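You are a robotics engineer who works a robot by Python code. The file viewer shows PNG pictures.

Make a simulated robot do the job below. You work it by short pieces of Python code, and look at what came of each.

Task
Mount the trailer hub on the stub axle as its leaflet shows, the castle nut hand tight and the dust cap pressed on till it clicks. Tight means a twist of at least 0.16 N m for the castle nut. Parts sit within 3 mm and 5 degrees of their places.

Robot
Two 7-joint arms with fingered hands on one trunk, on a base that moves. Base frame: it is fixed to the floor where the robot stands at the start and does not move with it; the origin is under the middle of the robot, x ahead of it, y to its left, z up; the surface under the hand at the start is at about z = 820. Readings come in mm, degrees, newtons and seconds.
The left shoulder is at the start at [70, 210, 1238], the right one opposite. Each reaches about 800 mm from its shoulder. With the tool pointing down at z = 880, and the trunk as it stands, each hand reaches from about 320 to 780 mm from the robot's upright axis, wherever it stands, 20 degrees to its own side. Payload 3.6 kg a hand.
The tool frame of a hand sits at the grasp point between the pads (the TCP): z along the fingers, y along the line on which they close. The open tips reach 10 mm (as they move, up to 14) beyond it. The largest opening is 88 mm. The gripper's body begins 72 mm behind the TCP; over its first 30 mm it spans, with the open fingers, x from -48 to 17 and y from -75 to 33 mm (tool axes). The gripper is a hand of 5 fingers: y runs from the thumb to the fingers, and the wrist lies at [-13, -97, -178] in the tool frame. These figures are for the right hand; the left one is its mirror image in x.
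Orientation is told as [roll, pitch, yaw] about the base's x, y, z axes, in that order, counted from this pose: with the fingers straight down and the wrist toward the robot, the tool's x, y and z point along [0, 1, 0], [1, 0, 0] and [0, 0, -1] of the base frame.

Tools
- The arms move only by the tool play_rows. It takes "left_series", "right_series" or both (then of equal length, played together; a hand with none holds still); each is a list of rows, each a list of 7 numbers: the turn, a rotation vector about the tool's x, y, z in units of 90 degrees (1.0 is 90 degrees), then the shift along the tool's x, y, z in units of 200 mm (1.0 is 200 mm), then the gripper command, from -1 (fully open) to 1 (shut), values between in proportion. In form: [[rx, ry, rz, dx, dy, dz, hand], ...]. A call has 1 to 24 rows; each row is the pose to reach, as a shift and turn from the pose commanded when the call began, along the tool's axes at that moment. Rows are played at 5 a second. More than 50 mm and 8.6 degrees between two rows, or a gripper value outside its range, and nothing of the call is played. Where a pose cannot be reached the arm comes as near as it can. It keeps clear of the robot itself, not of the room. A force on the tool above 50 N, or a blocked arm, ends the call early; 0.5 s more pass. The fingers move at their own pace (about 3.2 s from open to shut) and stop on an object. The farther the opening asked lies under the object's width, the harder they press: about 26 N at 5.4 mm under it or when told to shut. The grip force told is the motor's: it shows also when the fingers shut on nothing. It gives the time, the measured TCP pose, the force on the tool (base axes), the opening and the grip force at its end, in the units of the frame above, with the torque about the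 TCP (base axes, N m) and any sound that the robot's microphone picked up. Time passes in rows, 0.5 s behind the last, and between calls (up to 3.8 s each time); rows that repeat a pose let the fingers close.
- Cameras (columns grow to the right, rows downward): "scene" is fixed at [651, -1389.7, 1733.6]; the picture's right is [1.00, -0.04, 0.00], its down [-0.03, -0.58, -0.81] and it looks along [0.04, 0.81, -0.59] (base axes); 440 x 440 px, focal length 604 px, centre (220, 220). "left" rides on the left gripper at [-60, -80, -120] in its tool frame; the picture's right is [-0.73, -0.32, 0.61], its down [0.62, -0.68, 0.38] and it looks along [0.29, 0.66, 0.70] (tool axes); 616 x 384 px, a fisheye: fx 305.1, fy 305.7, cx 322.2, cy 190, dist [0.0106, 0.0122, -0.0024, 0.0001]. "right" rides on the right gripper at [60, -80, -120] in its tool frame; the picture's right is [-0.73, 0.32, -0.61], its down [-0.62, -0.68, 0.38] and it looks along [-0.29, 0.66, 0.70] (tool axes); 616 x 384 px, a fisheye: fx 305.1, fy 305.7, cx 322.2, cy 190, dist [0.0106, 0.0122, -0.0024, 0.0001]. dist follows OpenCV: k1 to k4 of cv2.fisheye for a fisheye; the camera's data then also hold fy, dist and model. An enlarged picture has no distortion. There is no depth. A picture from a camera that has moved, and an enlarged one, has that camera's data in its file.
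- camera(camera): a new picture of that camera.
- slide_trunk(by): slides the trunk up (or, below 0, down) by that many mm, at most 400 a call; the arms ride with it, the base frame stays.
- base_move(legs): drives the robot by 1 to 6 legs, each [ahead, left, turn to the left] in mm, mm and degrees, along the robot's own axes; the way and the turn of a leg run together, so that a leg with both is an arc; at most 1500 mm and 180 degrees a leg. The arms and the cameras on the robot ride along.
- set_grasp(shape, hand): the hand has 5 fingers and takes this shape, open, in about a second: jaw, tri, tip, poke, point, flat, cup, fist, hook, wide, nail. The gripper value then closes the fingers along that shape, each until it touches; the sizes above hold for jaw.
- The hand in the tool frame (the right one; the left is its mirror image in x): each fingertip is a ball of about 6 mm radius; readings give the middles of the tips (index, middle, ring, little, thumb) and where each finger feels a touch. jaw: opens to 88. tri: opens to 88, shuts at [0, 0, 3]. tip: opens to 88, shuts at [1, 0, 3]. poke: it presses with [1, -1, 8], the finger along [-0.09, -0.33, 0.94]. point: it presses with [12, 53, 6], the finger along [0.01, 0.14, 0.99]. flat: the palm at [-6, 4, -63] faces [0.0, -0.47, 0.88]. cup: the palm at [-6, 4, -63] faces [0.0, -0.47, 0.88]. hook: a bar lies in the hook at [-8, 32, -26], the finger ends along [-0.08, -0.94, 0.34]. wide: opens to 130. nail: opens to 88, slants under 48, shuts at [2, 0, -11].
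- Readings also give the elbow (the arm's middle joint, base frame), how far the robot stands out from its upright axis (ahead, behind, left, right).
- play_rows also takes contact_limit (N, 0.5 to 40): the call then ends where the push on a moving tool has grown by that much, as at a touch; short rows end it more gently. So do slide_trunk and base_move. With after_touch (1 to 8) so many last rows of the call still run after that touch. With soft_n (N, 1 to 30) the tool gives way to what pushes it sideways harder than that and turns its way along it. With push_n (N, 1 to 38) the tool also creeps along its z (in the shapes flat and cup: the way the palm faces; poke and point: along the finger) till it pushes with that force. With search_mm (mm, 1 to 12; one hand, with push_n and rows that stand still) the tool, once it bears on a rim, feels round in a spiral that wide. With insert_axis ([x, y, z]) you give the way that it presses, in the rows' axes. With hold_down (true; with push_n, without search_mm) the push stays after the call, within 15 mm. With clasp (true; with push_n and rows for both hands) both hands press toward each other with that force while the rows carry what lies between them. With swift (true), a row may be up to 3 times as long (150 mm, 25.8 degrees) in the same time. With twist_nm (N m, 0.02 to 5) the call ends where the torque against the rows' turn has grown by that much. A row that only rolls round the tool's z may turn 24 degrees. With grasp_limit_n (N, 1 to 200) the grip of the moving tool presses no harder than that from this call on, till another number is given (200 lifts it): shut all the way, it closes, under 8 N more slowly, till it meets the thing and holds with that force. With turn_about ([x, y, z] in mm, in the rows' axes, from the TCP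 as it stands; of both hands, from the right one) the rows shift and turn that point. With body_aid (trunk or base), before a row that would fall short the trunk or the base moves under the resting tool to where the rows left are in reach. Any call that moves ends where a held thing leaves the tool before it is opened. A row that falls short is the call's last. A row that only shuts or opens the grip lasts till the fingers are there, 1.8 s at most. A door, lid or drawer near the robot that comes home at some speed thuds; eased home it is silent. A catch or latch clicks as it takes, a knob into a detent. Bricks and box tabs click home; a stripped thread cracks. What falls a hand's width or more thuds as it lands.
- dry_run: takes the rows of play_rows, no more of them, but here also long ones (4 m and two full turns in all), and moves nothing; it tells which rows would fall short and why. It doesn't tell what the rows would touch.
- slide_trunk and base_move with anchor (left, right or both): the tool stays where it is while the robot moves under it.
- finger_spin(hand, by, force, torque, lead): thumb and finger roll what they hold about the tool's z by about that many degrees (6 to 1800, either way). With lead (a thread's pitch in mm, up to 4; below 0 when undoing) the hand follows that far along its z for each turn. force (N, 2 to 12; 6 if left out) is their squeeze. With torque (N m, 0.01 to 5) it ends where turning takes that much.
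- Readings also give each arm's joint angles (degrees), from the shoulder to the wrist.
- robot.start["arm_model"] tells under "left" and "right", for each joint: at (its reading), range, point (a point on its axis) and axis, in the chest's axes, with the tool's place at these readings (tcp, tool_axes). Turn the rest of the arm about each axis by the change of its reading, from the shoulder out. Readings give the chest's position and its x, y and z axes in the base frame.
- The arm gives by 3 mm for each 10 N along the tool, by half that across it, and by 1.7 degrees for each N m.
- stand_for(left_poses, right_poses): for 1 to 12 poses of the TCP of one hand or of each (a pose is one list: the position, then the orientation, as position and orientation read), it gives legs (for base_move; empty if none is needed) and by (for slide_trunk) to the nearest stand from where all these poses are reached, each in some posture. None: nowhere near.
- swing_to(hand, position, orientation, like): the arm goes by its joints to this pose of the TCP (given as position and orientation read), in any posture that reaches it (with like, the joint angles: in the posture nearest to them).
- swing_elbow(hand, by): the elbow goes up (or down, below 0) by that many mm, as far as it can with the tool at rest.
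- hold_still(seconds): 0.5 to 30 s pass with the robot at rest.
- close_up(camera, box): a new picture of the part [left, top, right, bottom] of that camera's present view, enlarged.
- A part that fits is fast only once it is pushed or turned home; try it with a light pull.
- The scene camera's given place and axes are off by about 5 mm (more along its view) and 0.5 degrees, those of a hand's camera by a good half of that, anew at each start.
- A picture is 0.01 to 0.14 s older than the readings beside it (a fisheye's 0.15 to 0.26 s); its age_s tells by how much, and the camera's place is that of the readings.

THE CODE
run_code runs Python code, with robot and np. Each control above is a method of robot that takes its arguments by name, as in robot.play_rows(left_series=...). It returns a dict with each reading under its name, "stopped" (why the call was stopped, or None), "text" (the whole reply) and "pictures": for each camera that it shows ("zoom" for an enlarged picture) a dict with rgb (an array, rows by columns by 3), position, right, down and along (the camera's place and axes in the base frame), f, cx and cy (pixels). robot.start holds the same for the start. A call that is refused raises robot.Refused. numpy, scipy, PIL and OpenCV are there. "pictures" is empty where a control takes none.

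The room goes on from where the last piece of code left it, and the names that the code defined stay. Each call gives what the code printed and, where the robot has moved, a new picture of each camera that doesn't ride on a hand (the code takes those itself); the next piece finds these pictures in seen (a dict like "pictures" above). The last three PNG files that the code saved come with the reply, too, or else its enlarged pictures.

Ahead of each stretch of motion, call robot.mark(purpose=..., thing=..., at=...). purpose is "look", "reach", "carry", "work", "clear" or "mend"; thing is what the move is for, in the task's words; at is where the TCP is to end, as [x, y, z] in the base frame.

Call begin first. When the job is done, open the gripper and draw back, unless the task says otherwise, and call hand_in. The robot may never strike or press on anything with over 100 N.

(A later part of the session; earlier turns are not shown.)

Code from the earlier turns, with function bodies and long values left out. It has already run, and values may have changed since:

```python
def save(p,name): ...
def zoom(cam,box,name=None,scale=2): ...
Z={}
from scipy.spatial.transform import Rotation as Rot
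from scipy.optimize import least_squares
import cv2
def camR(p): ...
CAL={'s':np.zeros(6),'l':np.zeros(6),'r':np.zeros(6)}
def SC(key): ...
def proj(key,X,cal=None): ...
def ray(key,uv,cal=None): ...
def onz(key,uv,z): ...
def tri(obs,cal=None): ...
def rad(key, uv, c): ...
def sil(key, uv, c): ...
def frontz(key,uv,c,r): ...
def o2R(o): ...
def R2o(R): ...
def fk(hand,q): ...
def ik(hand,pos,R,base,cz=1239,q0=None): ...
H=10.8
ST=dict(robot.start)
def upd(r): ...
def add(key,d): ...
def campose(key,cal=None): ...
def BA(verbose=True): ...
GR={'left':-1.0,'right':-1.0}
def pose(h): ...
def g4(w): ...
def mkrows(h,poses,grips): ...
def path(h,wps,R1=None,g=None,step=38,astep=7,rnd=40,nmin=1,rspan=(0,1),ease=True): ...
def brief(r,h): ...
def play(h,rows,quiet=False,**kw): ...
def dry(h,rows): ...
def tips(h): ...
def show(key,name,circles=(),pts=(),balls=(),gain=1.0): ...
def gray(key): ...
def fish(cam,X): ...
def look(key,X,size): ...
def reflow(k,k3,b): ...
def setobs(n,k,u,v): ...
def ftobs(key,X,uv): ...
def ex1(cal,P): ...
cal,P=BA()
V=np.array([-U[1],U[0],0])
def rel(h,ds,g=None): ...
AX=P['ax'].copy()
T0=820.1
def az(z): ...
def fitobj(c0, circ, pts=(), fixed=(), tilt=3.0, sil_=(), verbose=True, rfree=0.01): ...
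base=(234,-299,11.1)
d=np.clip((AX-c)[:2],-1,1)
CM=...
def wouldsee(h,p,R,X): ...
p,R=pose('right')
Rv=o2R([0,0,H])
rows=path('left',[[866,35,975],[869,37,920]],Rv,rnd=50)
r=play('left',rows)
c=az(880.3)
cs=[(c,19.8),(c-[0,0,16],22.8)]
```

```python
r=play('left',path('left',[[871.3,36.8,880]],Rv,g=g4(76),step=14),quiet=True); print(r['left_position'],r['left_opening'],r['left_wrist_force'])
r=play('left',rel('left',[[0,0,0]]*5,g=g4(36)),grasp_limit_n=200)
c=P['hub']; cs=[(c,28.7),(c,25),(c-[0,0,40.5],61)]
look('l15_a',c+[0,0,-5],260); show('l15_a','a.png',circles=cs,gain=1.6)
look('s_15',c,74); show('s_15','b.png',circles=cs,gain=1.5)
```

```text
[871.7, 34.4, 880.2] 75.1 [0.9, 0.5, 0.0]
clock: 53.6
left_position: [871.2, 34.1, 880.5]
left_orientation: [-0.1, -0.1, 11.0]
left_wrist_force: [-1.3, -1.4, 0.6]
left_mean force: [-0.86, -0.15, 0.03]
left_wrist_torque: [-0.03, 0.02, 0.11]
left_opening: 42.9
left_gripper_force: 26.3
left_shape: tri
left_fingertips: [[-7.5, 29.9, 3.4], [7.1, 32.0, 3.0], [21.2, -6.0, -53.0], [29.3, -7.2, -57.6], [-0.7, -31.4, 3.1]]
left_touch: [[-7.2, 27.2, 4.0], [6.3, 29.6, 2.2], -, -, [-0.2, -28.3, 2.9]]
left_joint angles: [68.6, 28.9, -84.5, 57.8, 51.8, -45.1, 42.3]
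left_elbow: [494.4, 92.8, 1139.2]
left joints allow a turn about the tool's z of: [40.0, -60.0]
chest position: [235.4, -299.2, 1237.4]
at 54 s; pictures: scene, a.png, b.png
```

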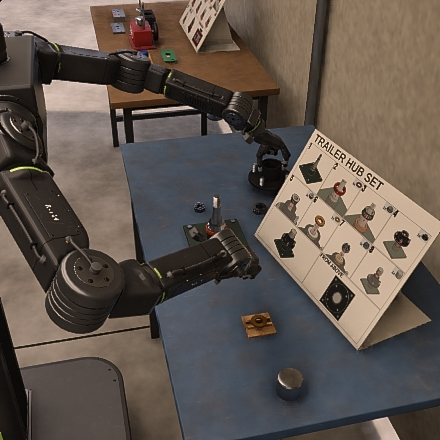

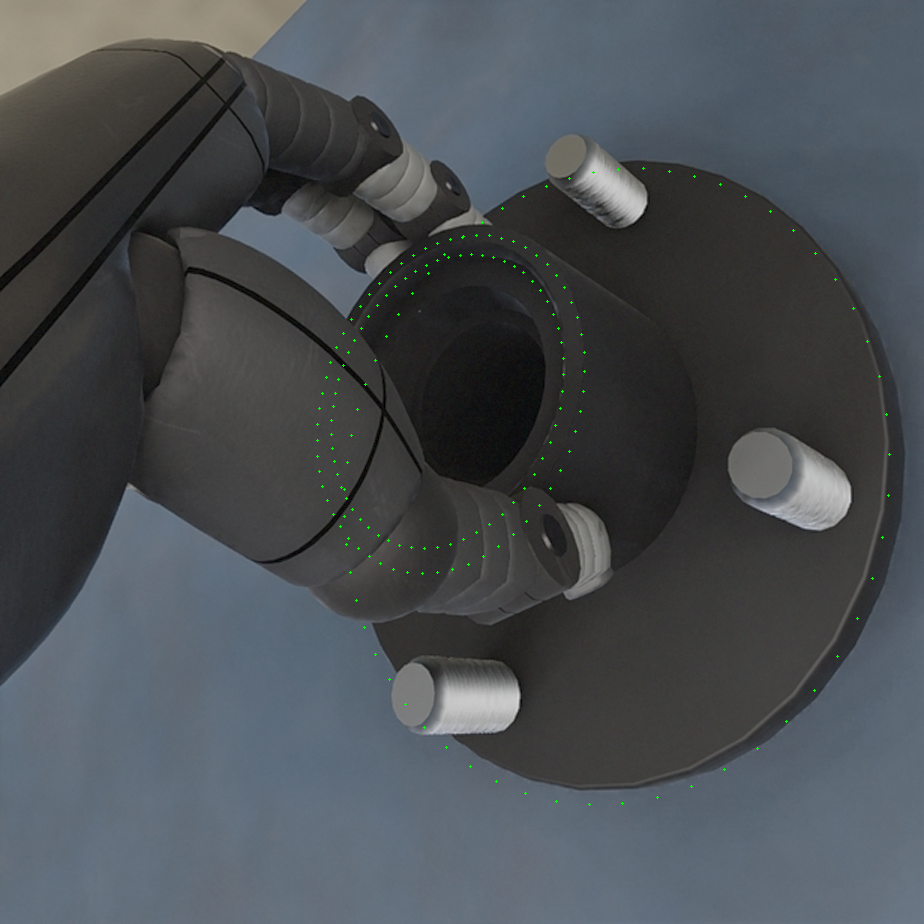

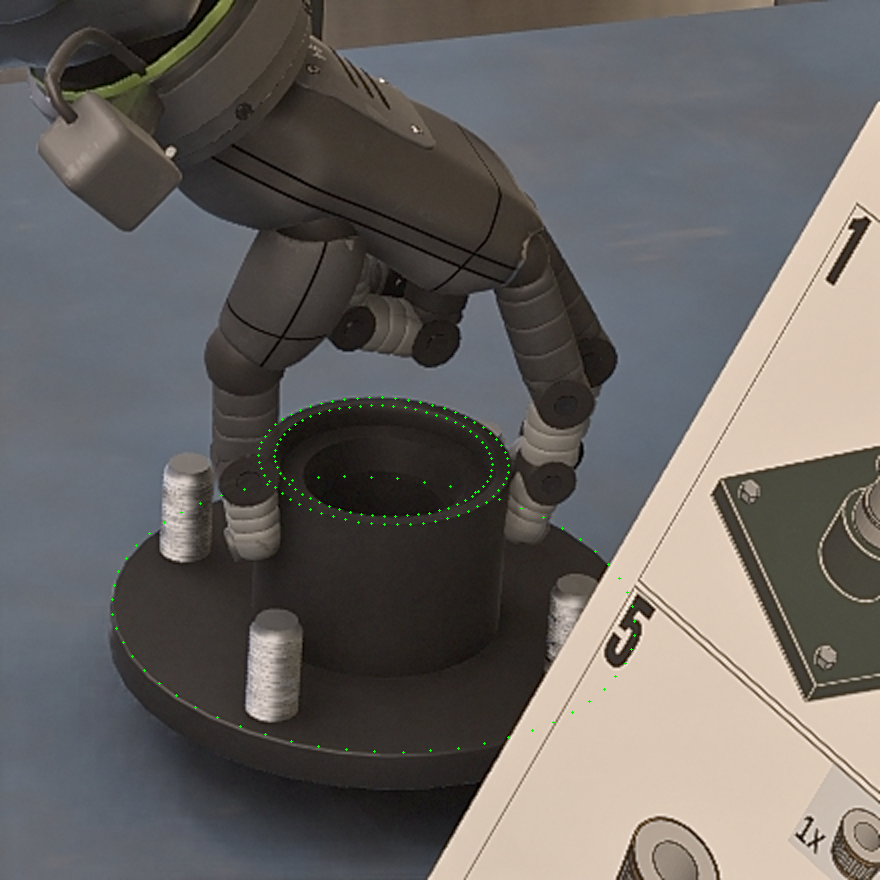

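```python
robot.mark(purpose='carry',thing='hub',at=[710,-214,915])
r=play('left',rel('left',[[0,0,3],[0,0,9],[0,0,18],[0,0,28]]))
look('l16_a',c+[0,0,22],260); show('l16_a','a.png',gain=1.6)
p,R=pose('left')
tg=np.array([710.5,-214.5,1030])
rows=path('left',[p+[-8,0,60],[760,-90,1050],tg+[0,0,20],tg],Rv,rnd=50,step=26)
dry('left',rows)
```

```text
clock: 55.7
left_position: [870.3, 35.7, 907.3]
left_orientation: [-0.2, -0.1, 10.9]
left_wrist_force: [0.3, -0.1, -14.7]
left_wrist_torque: [-0.05, 0.02, 0.01]
left_opening: 42.0
left_gripper_force: 25.8
left_shape: tri
left_fingertips: [[-7.5, 29.9, 3.4], [6.9, 32.0, 4.6], [21.3, -3.3, -55.2], [31.0, -5.1, -58.8], [-0.4, -31.8, 2.7]]
left_touch: [[-6.5, 26.6, 3.6], [6.4, 29.6, 4.2], -, -, [1.3, -27.5, 1.4]]
left_joint angles: [71.7, 31.6, -85.7, 63.1, 53.1, -48.1, 43.8]
left_elbow: [491.5, 103.7, 1153.2]
left joints allow a turn about the tool's z of: [50.0, -70.0]
chest position: [238.0, -297.4, 1238.8]
17 every row is in reach
left fingertips at the last pose, as now bent (base frame): [[741.0, -217.0, 1026.0], [740.0, -202.0, 1026.0], [702.0, -195.0, 1085.0], [699.0, -185.0, 1089.0], [680.0, -220.0, 1027.0]]
at 56 s; pictures: scene, a.png
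```

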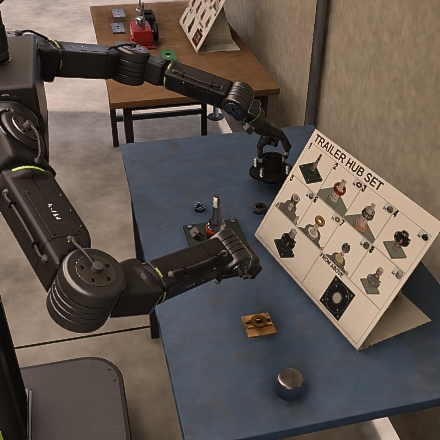

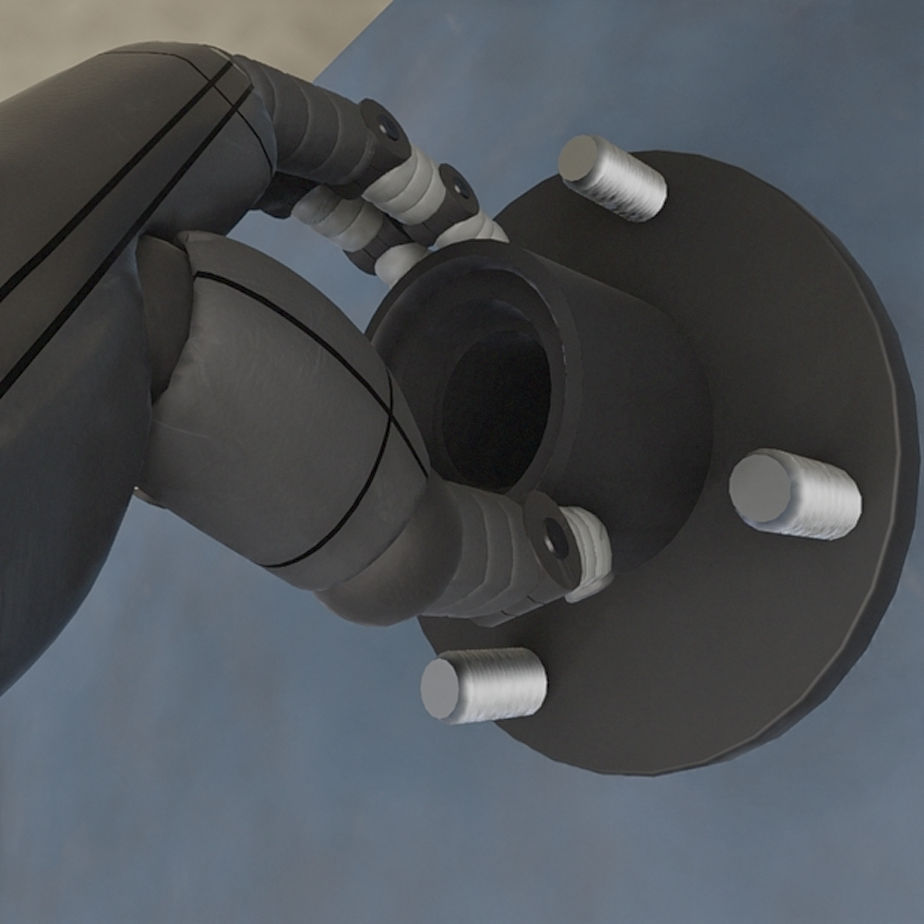

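```python
look('s_16',P['hub']+[0,0,15],74); show('s_16','b.png',gain=1.5)
HC=(P['S1']+P['S3'])/2; HC[2]=P['hub'][2]
STUD={n:P[n]-HC for n in ('S1','S2','S3')}; STUD['S4']=STUD['S2']*[-1,-1,1]
def hubfit(obs,c0):
    def f(x):
        R=Rot.from_rotvec(np.radians(x[3:])).as_matrix()
        return np.concatenate([proj(k,x[:3]+R@STUD[n])[0]-uv for k,n,uv in obs])
    s=least_squares(f,np.r_[c0,0,0,0]); print(s.x.round(2),s.fun.round(1)); return s.x
x15=hubfit([('l15_a','S1',(413,695)),('l15_a','S2',(761,464)),('l15_a','S3',(566,157))],HC); print(Z['l15_a']['tool'][0])
x16=hubfit([('l16_a','S1',(440,688)),('l16_a','S2',(760,488)),('l16_a','S3',(577,158))],HC+[0,0,27]); print(Z['l16_a']['tool'][0])
```

```text
[ 8.7176e+02  3.6820e+01  8.8982e+02  4.3000e-01 -3.0000e-02  3.3000e-01] [ 0.  0.  0.  0. -0. -0.]
[871.2  34.1 880.5]
[870.98  38.55 911.87  -5.62  -3.22  -3.36] [0. 0. 0. 0. 0. 0.]
[870.3  35.7 907.3]
at 56 s; pictures: b.png
```

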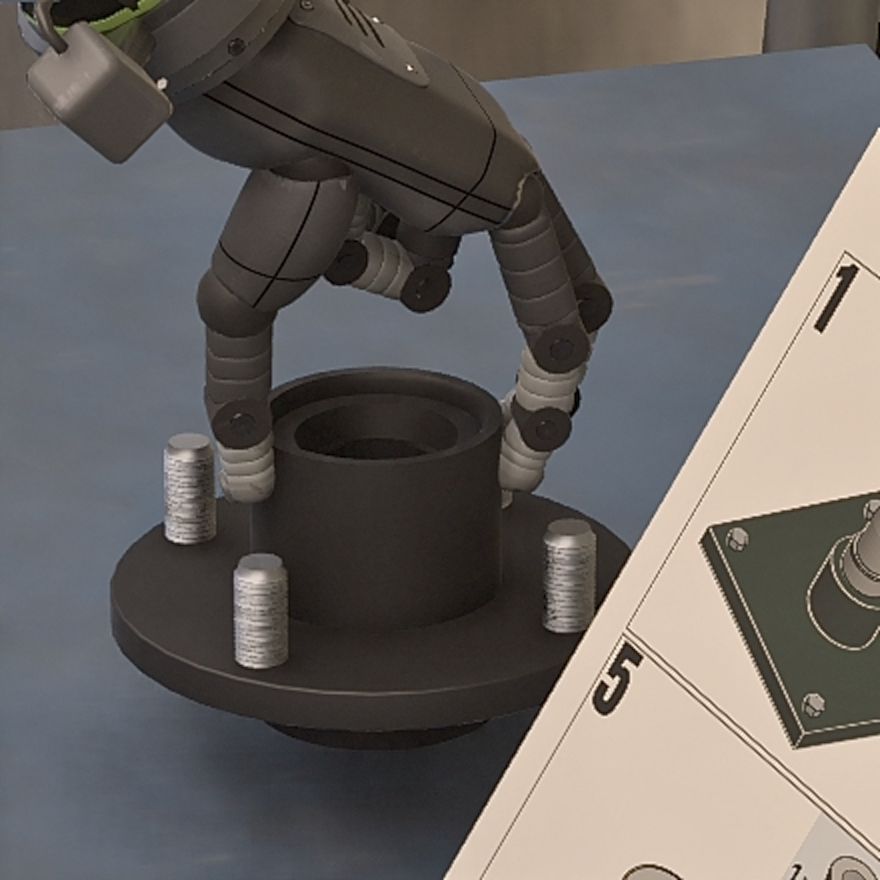

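```python
r=upd(robot.hold_still(seconds=1.0)); brief(r,'left')
look('l17_a',c+[0,0,22],260); show('l17_a','a.png',gain=1.6)
def track(k0,k1,uvs,w=61):
    # same camera mount: bring k0 into k1's framing first
    a,b=Z[k0],Z[k1]; s=SC(k0); m=b['f']/a['f']; M=np.array([[m,0,s*(b['cx']-m*a['cx'])],[0,m,s*(b['cy']-m*a['cy'])]])
    g1=gray(k1); g0=cv2.warpAffine(gray(k0),M,g1.shape[::-1]); q0=(np.array(uvs,float)@M[:,:2].T+M[:,2]).astype(np.float32)
    q,st,er=cv2.calcOpticalFlowPyrLK(g0,g1,q0[:,None].copy(),None,winSize=(w,w),maxLevel=2); print('flow',(q[:,0]-q0).round(1).tolist()); return q[:,0]
q17=track('l16_a','l17_a',[(440,688),(760,488),(577,158)])
x17=hubfit([('l17_a',n,uv) for n,uv in zip(('S1','S2','S3'),q17)],HC+[0,0,27]); print(Z['l17_a']['tool'][0])
```

```text
clock: 56.7
left_position: [870.2, 35.7, 907.4]
left_orientation: [-0.2, -0.1, 10.9]
left_wrist_force: [0.3, 0.3, -15.3]
left_mean force: [-0.29, 0.01, -14.81]
left_wrist_torque: [0.01, 0.02, 0.03]
left_opening: 42.0
left_gripper_force: 26.1
left_shape: tri
left_fingertips: [[-7.5, 29.9, 3.4], [6.9, 32.0, 4.6], [21.3, -3.3, -55.2], [31.0, -5.1, -58.8], [0.1, -29.9, 3.4]]
left_touch: [[-7.4, 27.4, 3.9], [7.0, 28.5, 3.8], -, -, [-0.3, -26.5, 1.8]]
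left_joint angles: [71.7, 31.6, -85.7, 63.2, 53.1, -48.1, 43.8]
left_elbow: [493.6, 105.7, 1156.0]
chest position: [238.1, -297.4, 1238.8]
flow [[1.399999976158142, 0.8999999761581421], [-0.10000000149011612, -1.5], [-2.0999999046325684, 0.10000000149011612]]
[870.73  38.68 912.01  -5.7   -3.4   -3.02] [-0. -0. -0.  0. -0. -0.]
[870.2  35.7 907.4]
at 57 s; pictures: scene, a.png
```

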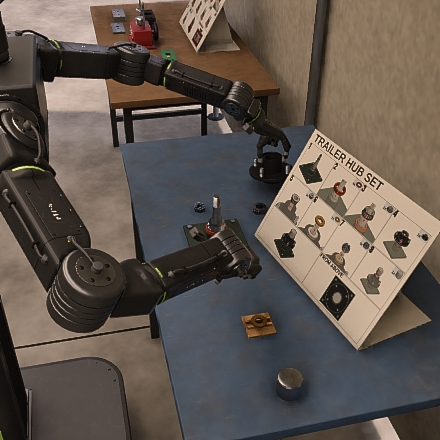

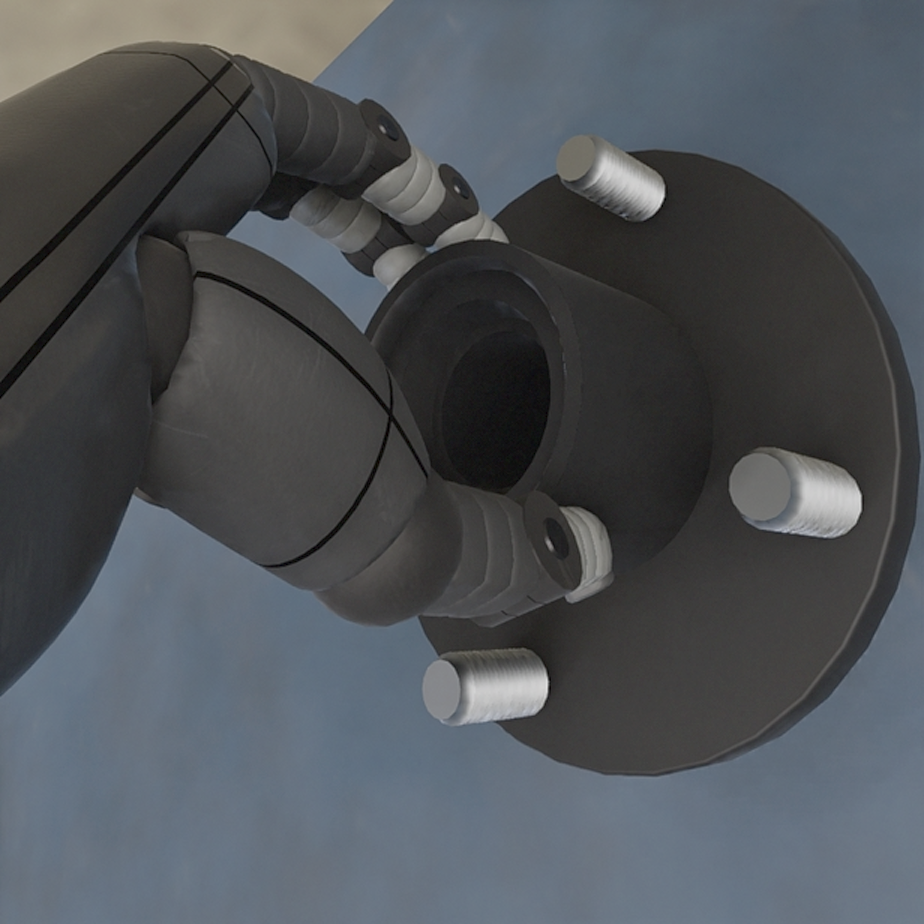

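```python
def spath(h,wps,R1,n,rnd=50,g=None):
    p0,Rc=pose(h); pts=[p0]+[np.array(w,float) for w in wps]; dense=[pts[0]]
    for i in range(1,len(pts)-1):
        a,b,c=pts[i-1],pts[i],pts[i+1]; la,lc=np.linalg.norm(b-a),np.linalg.norm(c-b)
        s=b+(a-b)*min(rnd/la,.5); e=b+(c-b)*min(rnd/lc,.5)
        dense+=[(1-t)**2*s+2*t*(1-t)*b+t*t*e for t in np.linspace(0,1,12)]
    dense=np.array(dense+[pts[-1]]); L=np.r_[0,np.cumsum(np.linalg.norm(np.diff(dense,axis=0),axis=1)+1e-9)]
    rv=Rot.from_matrix(R1@Rc.T).as_rotvec()
    w=np.array([min(1,(i+1)/6,(n-i)/6) for i in range(n)]); u=np.cumsum(w)/w.sum()
    poses=[(np.array([np.interp(t*L[-1],L,dense[:,k]) for k in range(3)]),Rot.from_rotvec(rv*t).as_matrix()@Rc) for t in u]
    return mkrows(h,poses,[GR[h] if g is None else g]*n)
p,R=pose('left')
Rh=Rot.from_rotvec(np.radians([7.5,3.8,3.0])).as_matrix()@R; print(R2o(Rh))
tg=np.array([710,-214,1036])
rows=spath('left',[p+[-10,-3,70],[770,-80,1046],tg],Rh,22)
dry('left',rows)
for z in (1036,915):
    q,e,el=ik('left',[710,-214,z],Rh,base,q0=np.array(ST['left_joint angles'])); print(q.round(),e)
```

```text
[ 7.94333087  1.99416234 14.04024428]
22 every row is in reach
left fingertips at the last pose, as now bent (base frame): [[740.0, -214.0, 1030.0], [739.0, -199.0, 1032.0], [704.0, -202.0, 1093.0], [701.0, -193.0, 1099.0], [680.0, -221.0, 1034.0]]
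[ 120.    5. -126.  107.   76.  -65.  105.] 0.004665349534472396
[  99.    4. -127.  100.   57.  -68.  111.] 0.006665995017439062
at 57 s; pictures: scene
```

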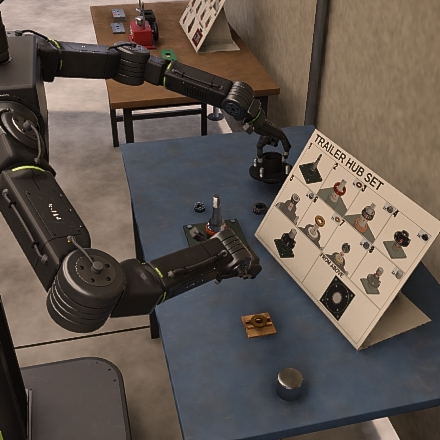

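```python
r=play('left',rows)
p,R=pose('left')
look('l18_a',p+[0,0,5],260); show('l18_a','a.png',gain=1.6)
look('s_18',az(985),80); show('s_18','b.png',gain=1.6)
save(robot.camera(camera='right')['pictures']['right'],'right.png')
```

```text
clock: 62.1
left_position: [709.8, -214.4, 1036.5]
left_orientation: [8.2, 2.0, 13.7]
left_wrist_force: [0.0, -0.4, -14.9]
left_wrist_torque: [-0.03, -0.03, -0.01]
left_opening: 41.0
left_gripper_force: 24.1
left_shape: tri
left_fingertips: [[-7.4, 29.1, 3.5], [8.6, 32.0, 4.5], [21.3, -3.3, -55.2], [31.0, -5.1, -58.8], [-0.4, -31.7, 2.8]]
left_touch: [[-6.2, 27.2, 4.0], [7.4, 28.4, 4.4], -, -, [0.7, -27.1, 1.6]]
left_joint angles: [115.4, 8.6, -119.6, 108.3, 71.7, -72.2, 103.5]
left_elbow: [531.5, -5.4, 1356.9]
left joints allow a turn about the tool's z of: [140.0, -50.0]
chest position: [236.5, -300.6, 1238.6]
at 62 s; pictures: scene, a.png, b.png, right.png
```

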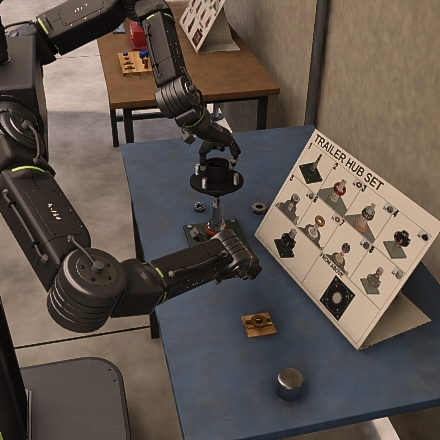

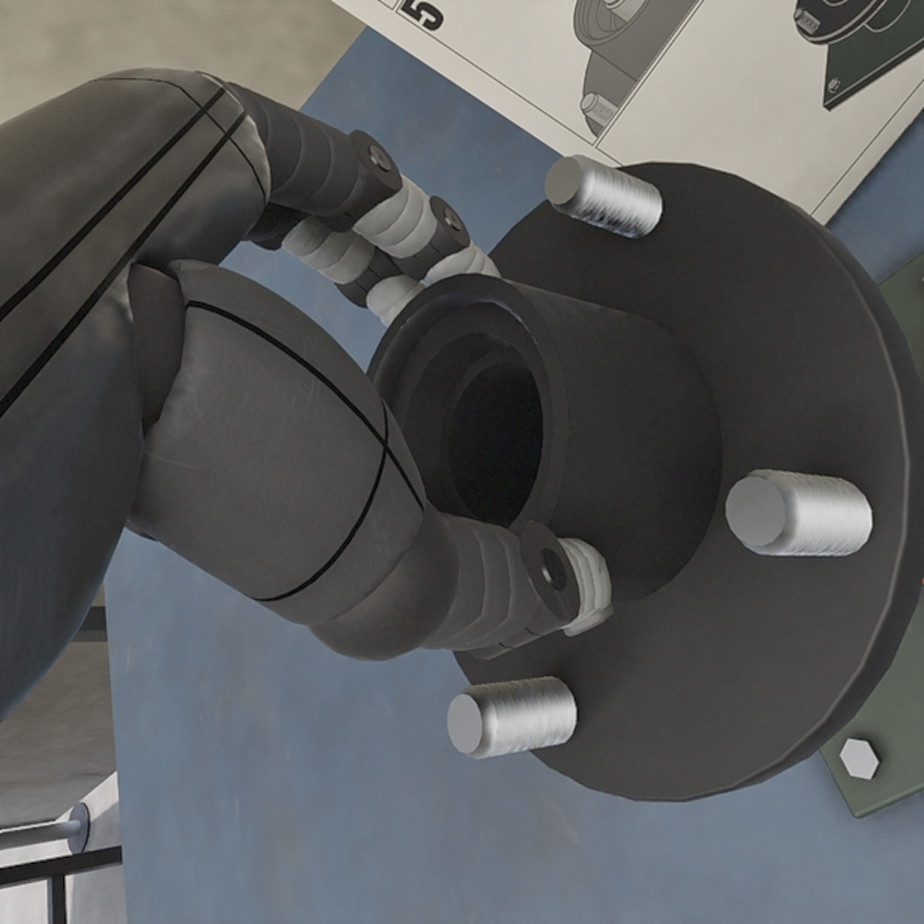

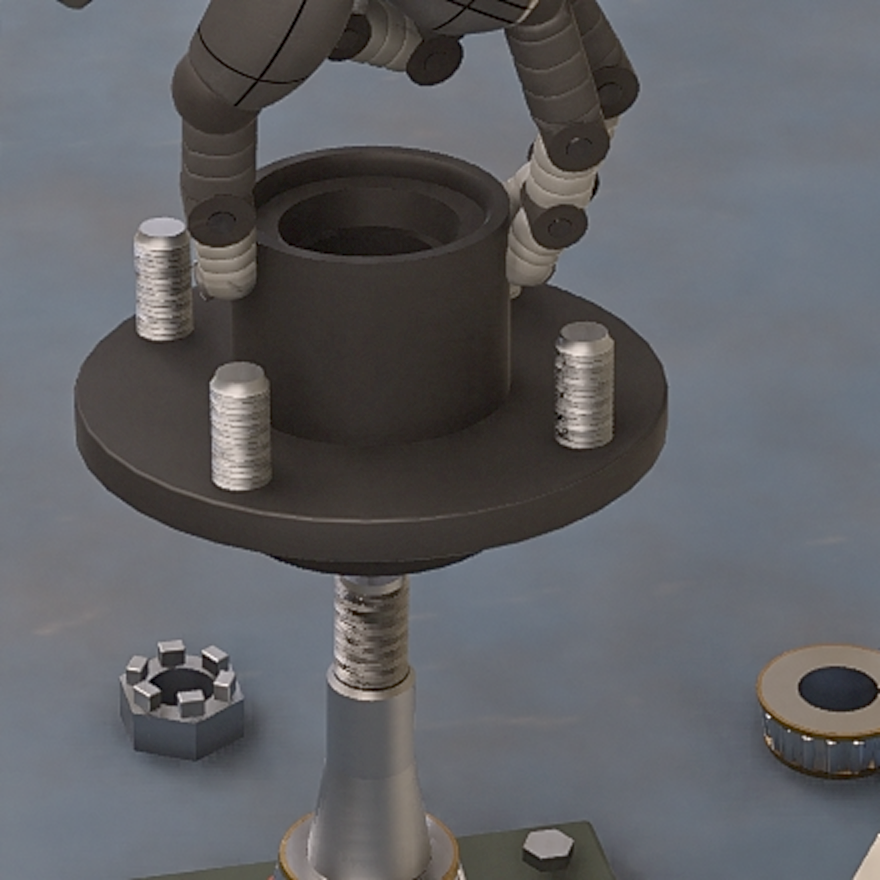

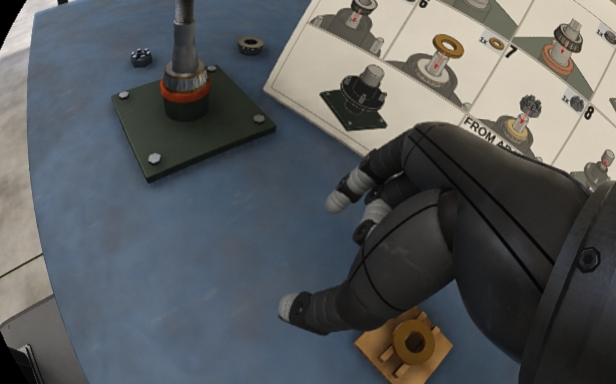

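```python
ol=[('l18_a','S1',(464,723)),('l18_a','S2',(756,511)),('l18_a','S3',(562,181))]
os_=[('s_18','S1',(162,227)),('s_18','S2',(239,371)),('s_18','S3',(585,331))]
xa=hubfit(ol,az(1040)); xb=hubfit(os_,az(1040)); x18=hubfit(ol+os_,az(1040))
print(proj('l18_a',P['B1']),onz('l18_a',(860,759),P['B1'][2])-P['B1'])
for x in (xa,x18):
    Rx=Rot.from_rotvec(np.radians(x[3:])).as_matrix()
    print([(x[:3]+Rx@[0,0,-d]-AX).round(1) for d in (0,44,70)])
```

```text
[ 707.29 -209.23 1039.36   -4.08   -1.05    1.05] [ 0.  0. -0. -0.  0.  0.]
[ 7.0817e+02 -2.1339e+02  1.0440e+03 -6.1600e+00 -7.7000e-01  8.7000e-01] [-0.  0.  0. -0. -0. -0.]
[ 7.07410e+02 -2.09700e+02  1.04099e+03 -5.51000e+00 -6.60000e-01
  9.70000e-01] [-1.5 -0.7 -5.1 -2.9 -3.2 -5.9 -4.2  1.5 -4.   4.7 -5.4  4.4]
[[854.84281135 756.54954699]] [-9.16936641e-01 -1.34879175e+00 -1.13686838e-13]
[array([-2.2,  4. , 85.5]), array([-1.4,  0.9, 41.6]), array([-0.9, -1. , 15.7])]
[array([-2.1,  3.5, 87.1]), array([-1.5, -0.7, 43.3]), array([-1.2, -3.2, 17.4])]
at 62 s; pictures: none, as the robot has not moved
```

```python
r=play('left',rel('left',[[1,0,-z] for z in (3,9,17,26,35,44,53,62,70,77,82,85)]),contact_limit=7)
p,R=pose('left')
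look('l19_a',p+[0,0,5],260); show('l19_a','a.png',gain=1.6)
look('s_19',az(925),80); show('s_19','b.png',gain=1.6)
Z['r19_a']=zoom('right',[95,0,275,180]); show('r19_a','c.png',gain=1.6)
```

```text
clock: 66.1
left_position: [711.1, -213.9, 951.5]
left_orientation: [8.3, 2.0, 13.7]
left_wrist_force: [0.4, -0.7, -14.7]
left_wrist_torque: [-0.02, 0.0, 0.0]
left_opening: 40.8
left_gripper_force: 23.6
left_shape: tri
left_fingertips: [[-7.4, 29.1, 3.5], [5.7, 31.9, 3.3], [21.3, -3.3, -55.2], [31.0, -5.1, -58.8], [-0.9, -31.2, 3.7]]
left_touch: [[-5.6, 27.1, 3.5], [5.9, 29.1, 3.8], -, -, [-0.2, -28.0, 1.7]]
left_joint angles: [105.8, 4.7, -126.5, 104.6, 61.3, -68.7, 110.7]
left_elbow: [554.5, -21.8, 1305.8]
left joints allow a turn about the tool's z of: [60.0, -60.0]
chest position: [236.8, -300.0, 1240.1]
at 66 s; pictures: scene, a.png, b.png, c.png
```

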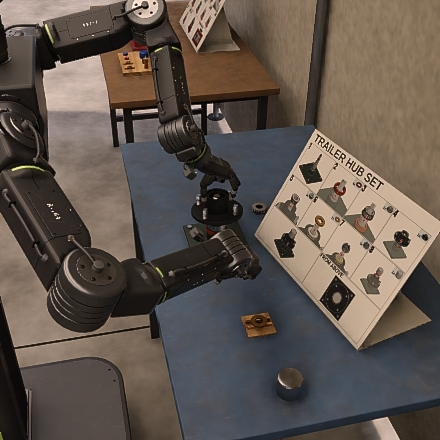

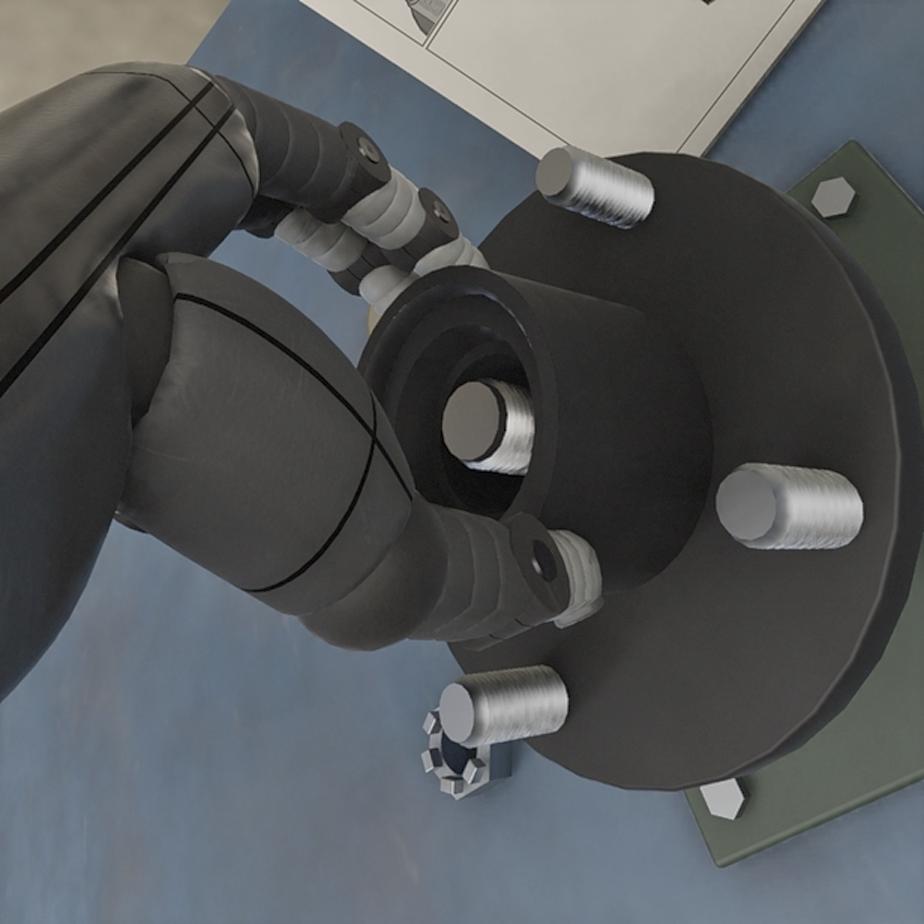

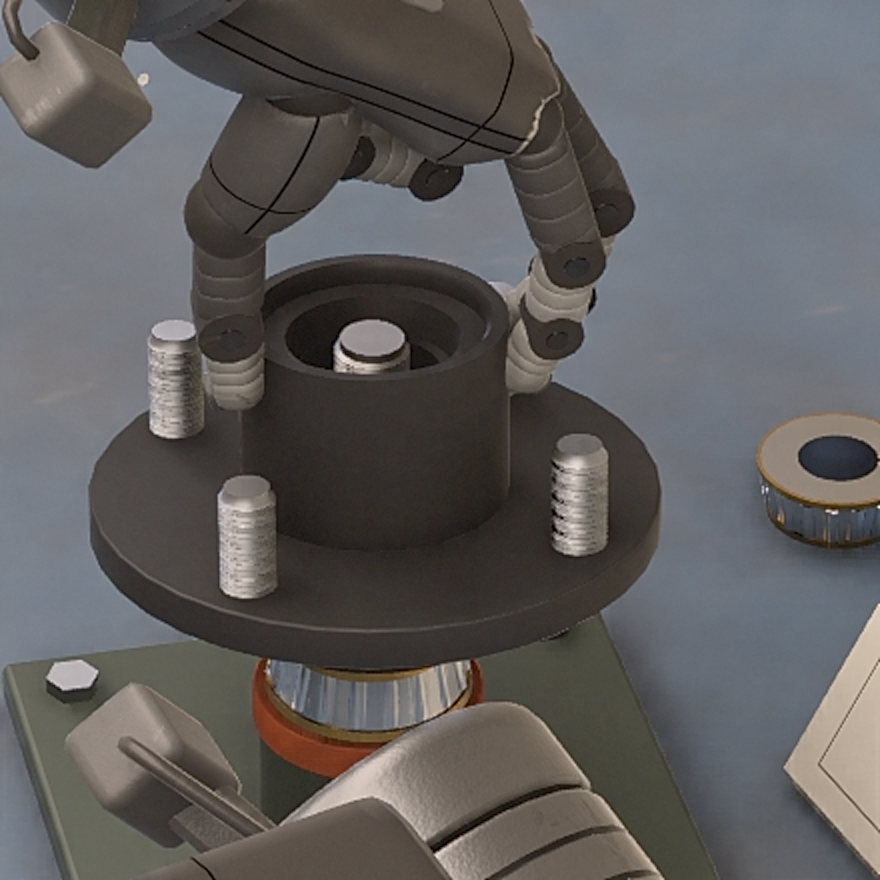

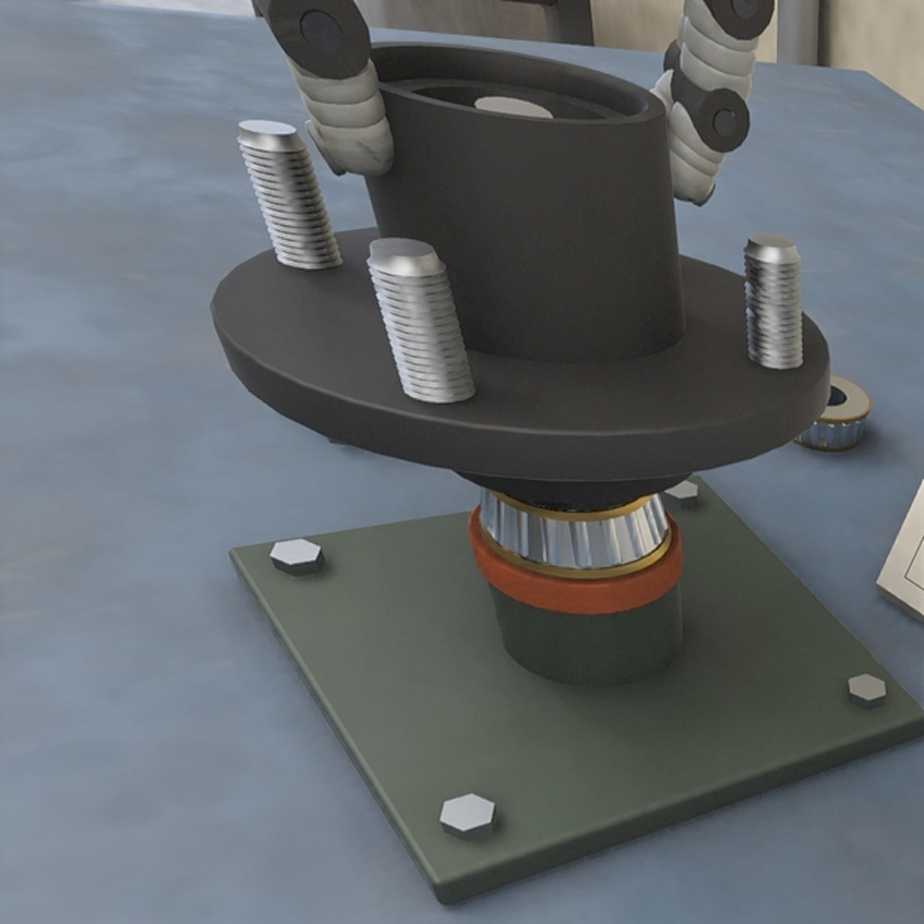

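```python
ol=[('l19_a','S1',(457,712)),('l19_a','S2',(746,504)),('l19_a','S3',(553,172))]
os_=[('s_19','S1',(174,329)),('s_19','S2',(246,486)),('s_19','S3',(580,443))]
or_=[('r19_a','S1',(267,127)),('r19_a','S2',(401,247)),('r19_a','S3',(771,241))]
fx=[('l19_a',AX,(471,422)),('l19_a',P['B3'],(833,196)),('l19_a',P['B1'],(722,797)),('r19_a',P['B1'],(296,551)),('r19_a',P['B4'],(468,813)),('r19_a',P['B3'],(867,687))]
def hubfit2(obs,fx,c0):
    sts=sorted({'#'+k.split('_')[0] for k,_,_ in obs if k[0]!='s'})
    def f(x):
        cal=dict(CAL); cal.update({s:x[6+6*i:12+6*i] for i,s in enumerate(sts)})
        R=Rot.from_rotvec(np.radians(x[3:6])).as_matrix()
        return np.concatenate([proj(k,x[:3]+R@STUD[n],cal)[0]-uv for k,n,uv in obs]+[proj(k,X,cal)[0]-uv for k,X,uv in fx]+[cal[s]/np.array([2,2,2,.25,.25,.25]) for s in sts])
    s=least_squares(f,np.r_[c0,np.zeros(3+6*len(sts))]); x=s.x[:6]; print(x.round(2).tolist(),np.abs(s.fun).max().round(1))
    Rx=Rot.from_rotvec(np.radians(x[3:])).as_matrix(); print([(x[:3]+Rx@[0,0,-d]-az(T0)).round(1) for d in (0,44,70)]); return x
x19=hubfit2(ol+os_+or_,fx,az(956))
```

```text
[709.85, -208.52, 957.09, -5.28, -0.81, 0.5] 1.6
[array([  0.4,   4.7, 137. ]), array([ 1. ,  0.7, 93.2]), array([ 1.4, -1.7, 67.3])]
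at 66 s; pictures: none, as the robot has not moved
```

```python
ds=[[-.8,.5,-4],[-1.2,.8,-9],[-1.2,.8,-14],[-1.2,.8,-19],[-1.2,.6,-23],[-1.1,-.3,-25.5],[-1,-1.5,-27.5],[-.8,-2.8,-29.5],[-.7,-3.6,-31.5],[-.6,-3.8,-33.5],[-.6,-3.8,-35.5],[-.6,-3.8,-37.5]]
r=play('left',rel('left',ds),contact_limit=12)
p,R=pose('left')
look('l20_a',p+[0,0,5],260); show('l20_a','a.png',gain=1.6)
look('s_20',az(915),80); show('s_20','b.png',gain=1.6)
Z['r20_a']=zoom('right',[95,0,275,180]); show('r20_a','c.png',gain=1.6)
```

```text
clock: 69.1
left_position: [710.4, -218.4, 920.5]
left_orientation: [8.2, 1.8, 13.8]
left_wrist_force: [0.0, 0.0, -11.0]
left_wrist_torque: [0.01, -0.02, -0.02]
left_opening: 41.6
left_gripper_force: 25.8
left_shape: tri
left_fingertips: [[-9.2, 29.5, 4.0], [7.3, 31.6, 2.8], [21.3, -3.3, -55.2], [31.0, -5.1, -58.8], [-0.9, -31.2, 3.7]]
left_touch: [[-6.7, 27.3, 3.9], [7.9, 28.9, 3.3], -, -, [1.1, -28.1, 2.4]]
left_joint angles: [99.3, 4.4, -125.5, 101.9, 56.3, -70.9, 111.0]
left_elbow: [562.2, -22.0, 1272.4]
left joints allow a turn about the tool's z of: [60.0, -60.0]
chest position: [235.5, -299.8, 1239.2]
stopped in row 12 (left hand): the force on the tool changed by as much as was asked; the commanded pose now lies on the row's line, as far along as the tool got
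at 69 s; pictures: scene, a.png, b.png, c.png
```

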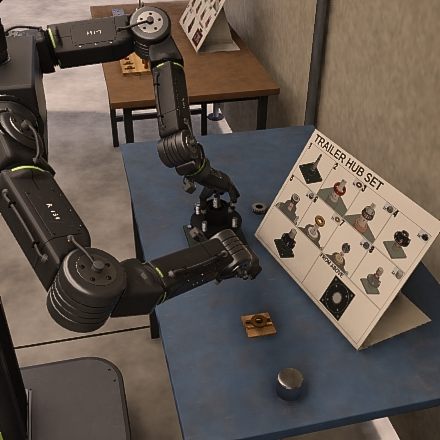

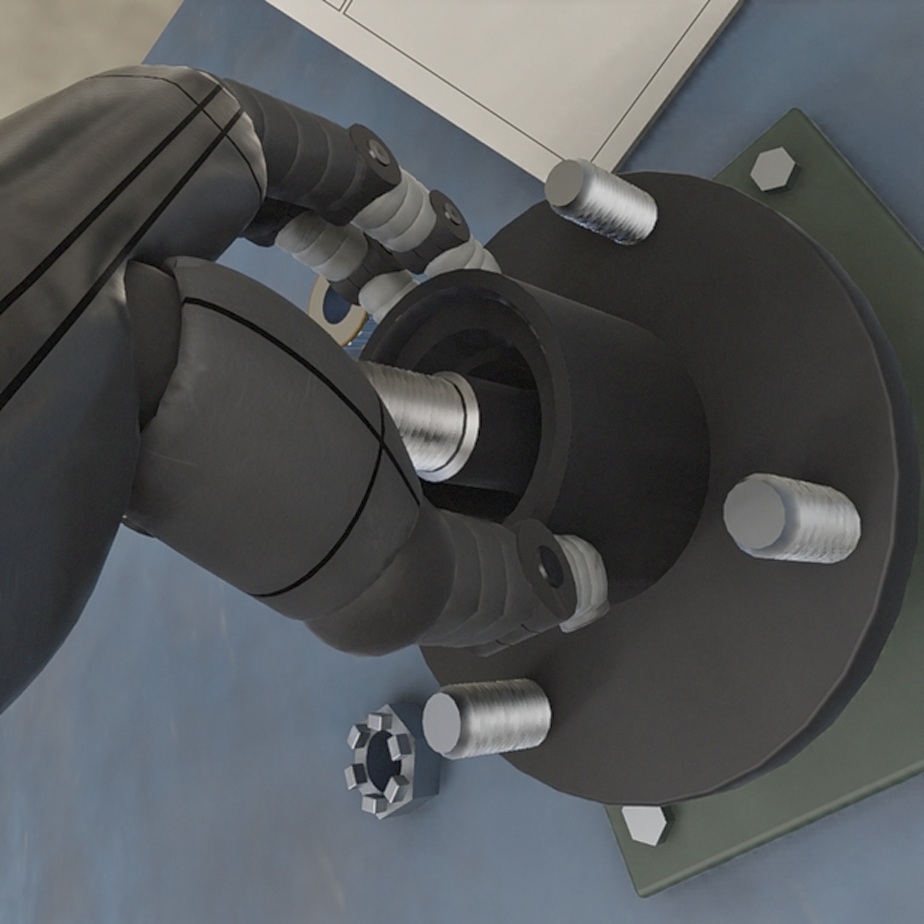

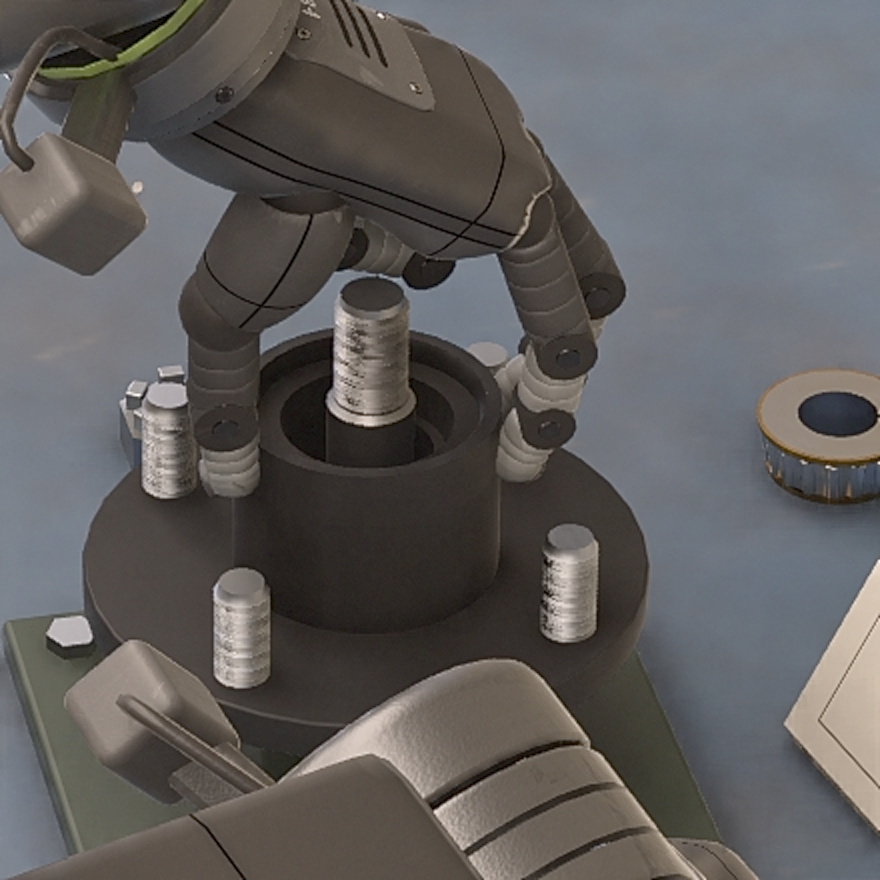

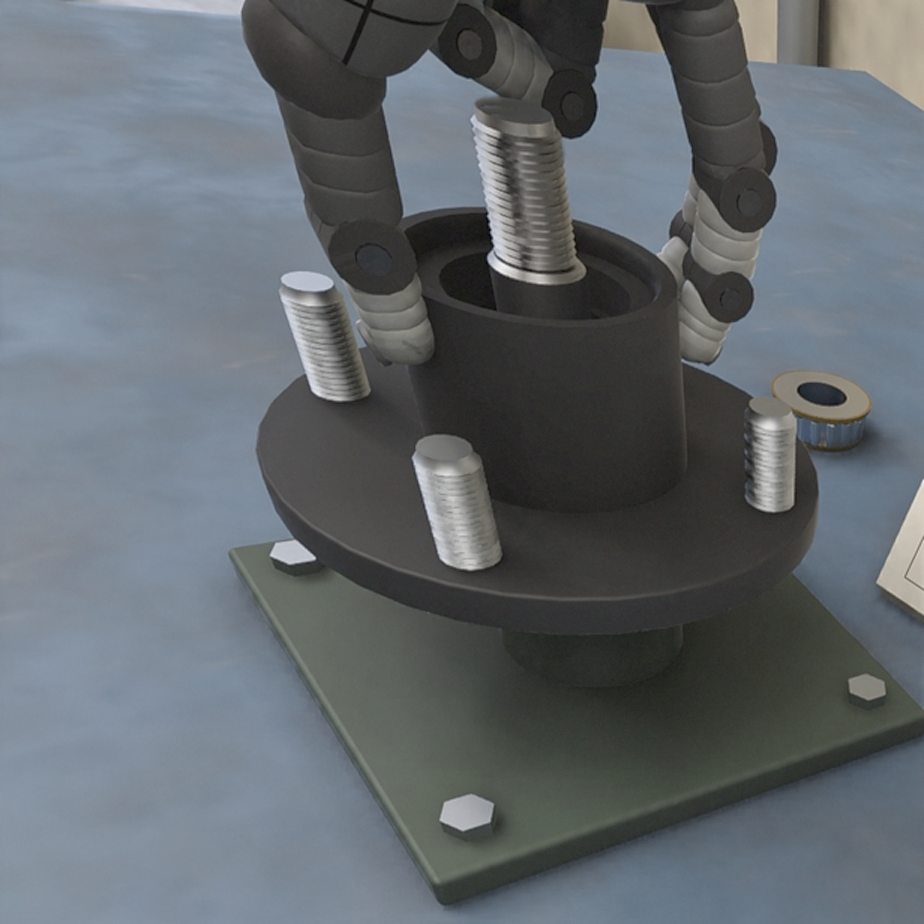

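```python
ol=[('l20_a','S1',(441,724)),('l20_a','S2',(755,514)),('l20_a','S3',(564,183))]
os_=[('s_20','S1',(165,394)),('s_20','S2',(241,582)),('s_20','S3',(571,536))]
or_=[('r20_a','S1',(307,281)),('r20_a','S2',(444,446)),('r20_a','S3',(770,406))]
fx=[('l20_a',P['B3'],(773,169)),('l20_a',P['B1'],(644,821)),('r20_a',P['B4'],(468,813)),('r20_a',P['B3'],(867,687)),('r20_a',AX,(514,110))]
x20=hubfit2(ol+os_+or_,fx,az(926))
```

```text
[708.54, -212.78, 926.67, -0.06, -0.01, 0.69] 3.3
[array([ -1. ,   0.5, 106.6]), array([-0.9,  0.4, 62.6]), array([-0.9,  0.4, 36.6])]
at 69 s; pictures: none, as the robot has not moved
```

```python
r=play('left',rel('left',[[.4,0,-2],[.6,0,-4],[.6,0,-5.5]]))
look('s_21',az(915),80); show('s_21','b.png',gain=1.6)
q=track('s_20','s_21',[uv for _,_,uv in os_],w=31)
```

```text
clock: 69.9
left_position: [711.3, -217.9, 920.2]
left_orientation: [8.3, 1.7, 14.0]
left_wrist_force: [-1.7, -1.9, -1.4]
left_wrist_torque: [0.0, -0.01, 0.01]
left_opening: 41.7
left_gripper_force: 26.0
left_shape: tri
left_fingertips: [[-9.2, 29.5, 4.0], [7.3, 31.6, 2.8], [21.3, -3.3, -55.2], [31.0, -5.1, -58.8], [-0.9, -31.2, 3.7]]
left_touch: [[-7.3, 26.9, 4.5], [8.3, 28.8, 2.0], -, -, [-0.1, -28.0, 1.9]]
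left_joint angles: [99.0, 4.4, -125.6, 101.4, 56.1, -70.7, 110.9]
left_elbow: [561.9, -20.5, 1272.8]
left joints allow a turn about the tool's z of: [60.0, -60.0]
chest position: [235.2, -301.0, 1239.3]
flow [[-0.10000000149011612, 0.6000000238418579], [2.700000047683716, 0.8999999761581421], [2.5, -0.699999988079071]]
at 70 s; pictures: scene, b.png
```

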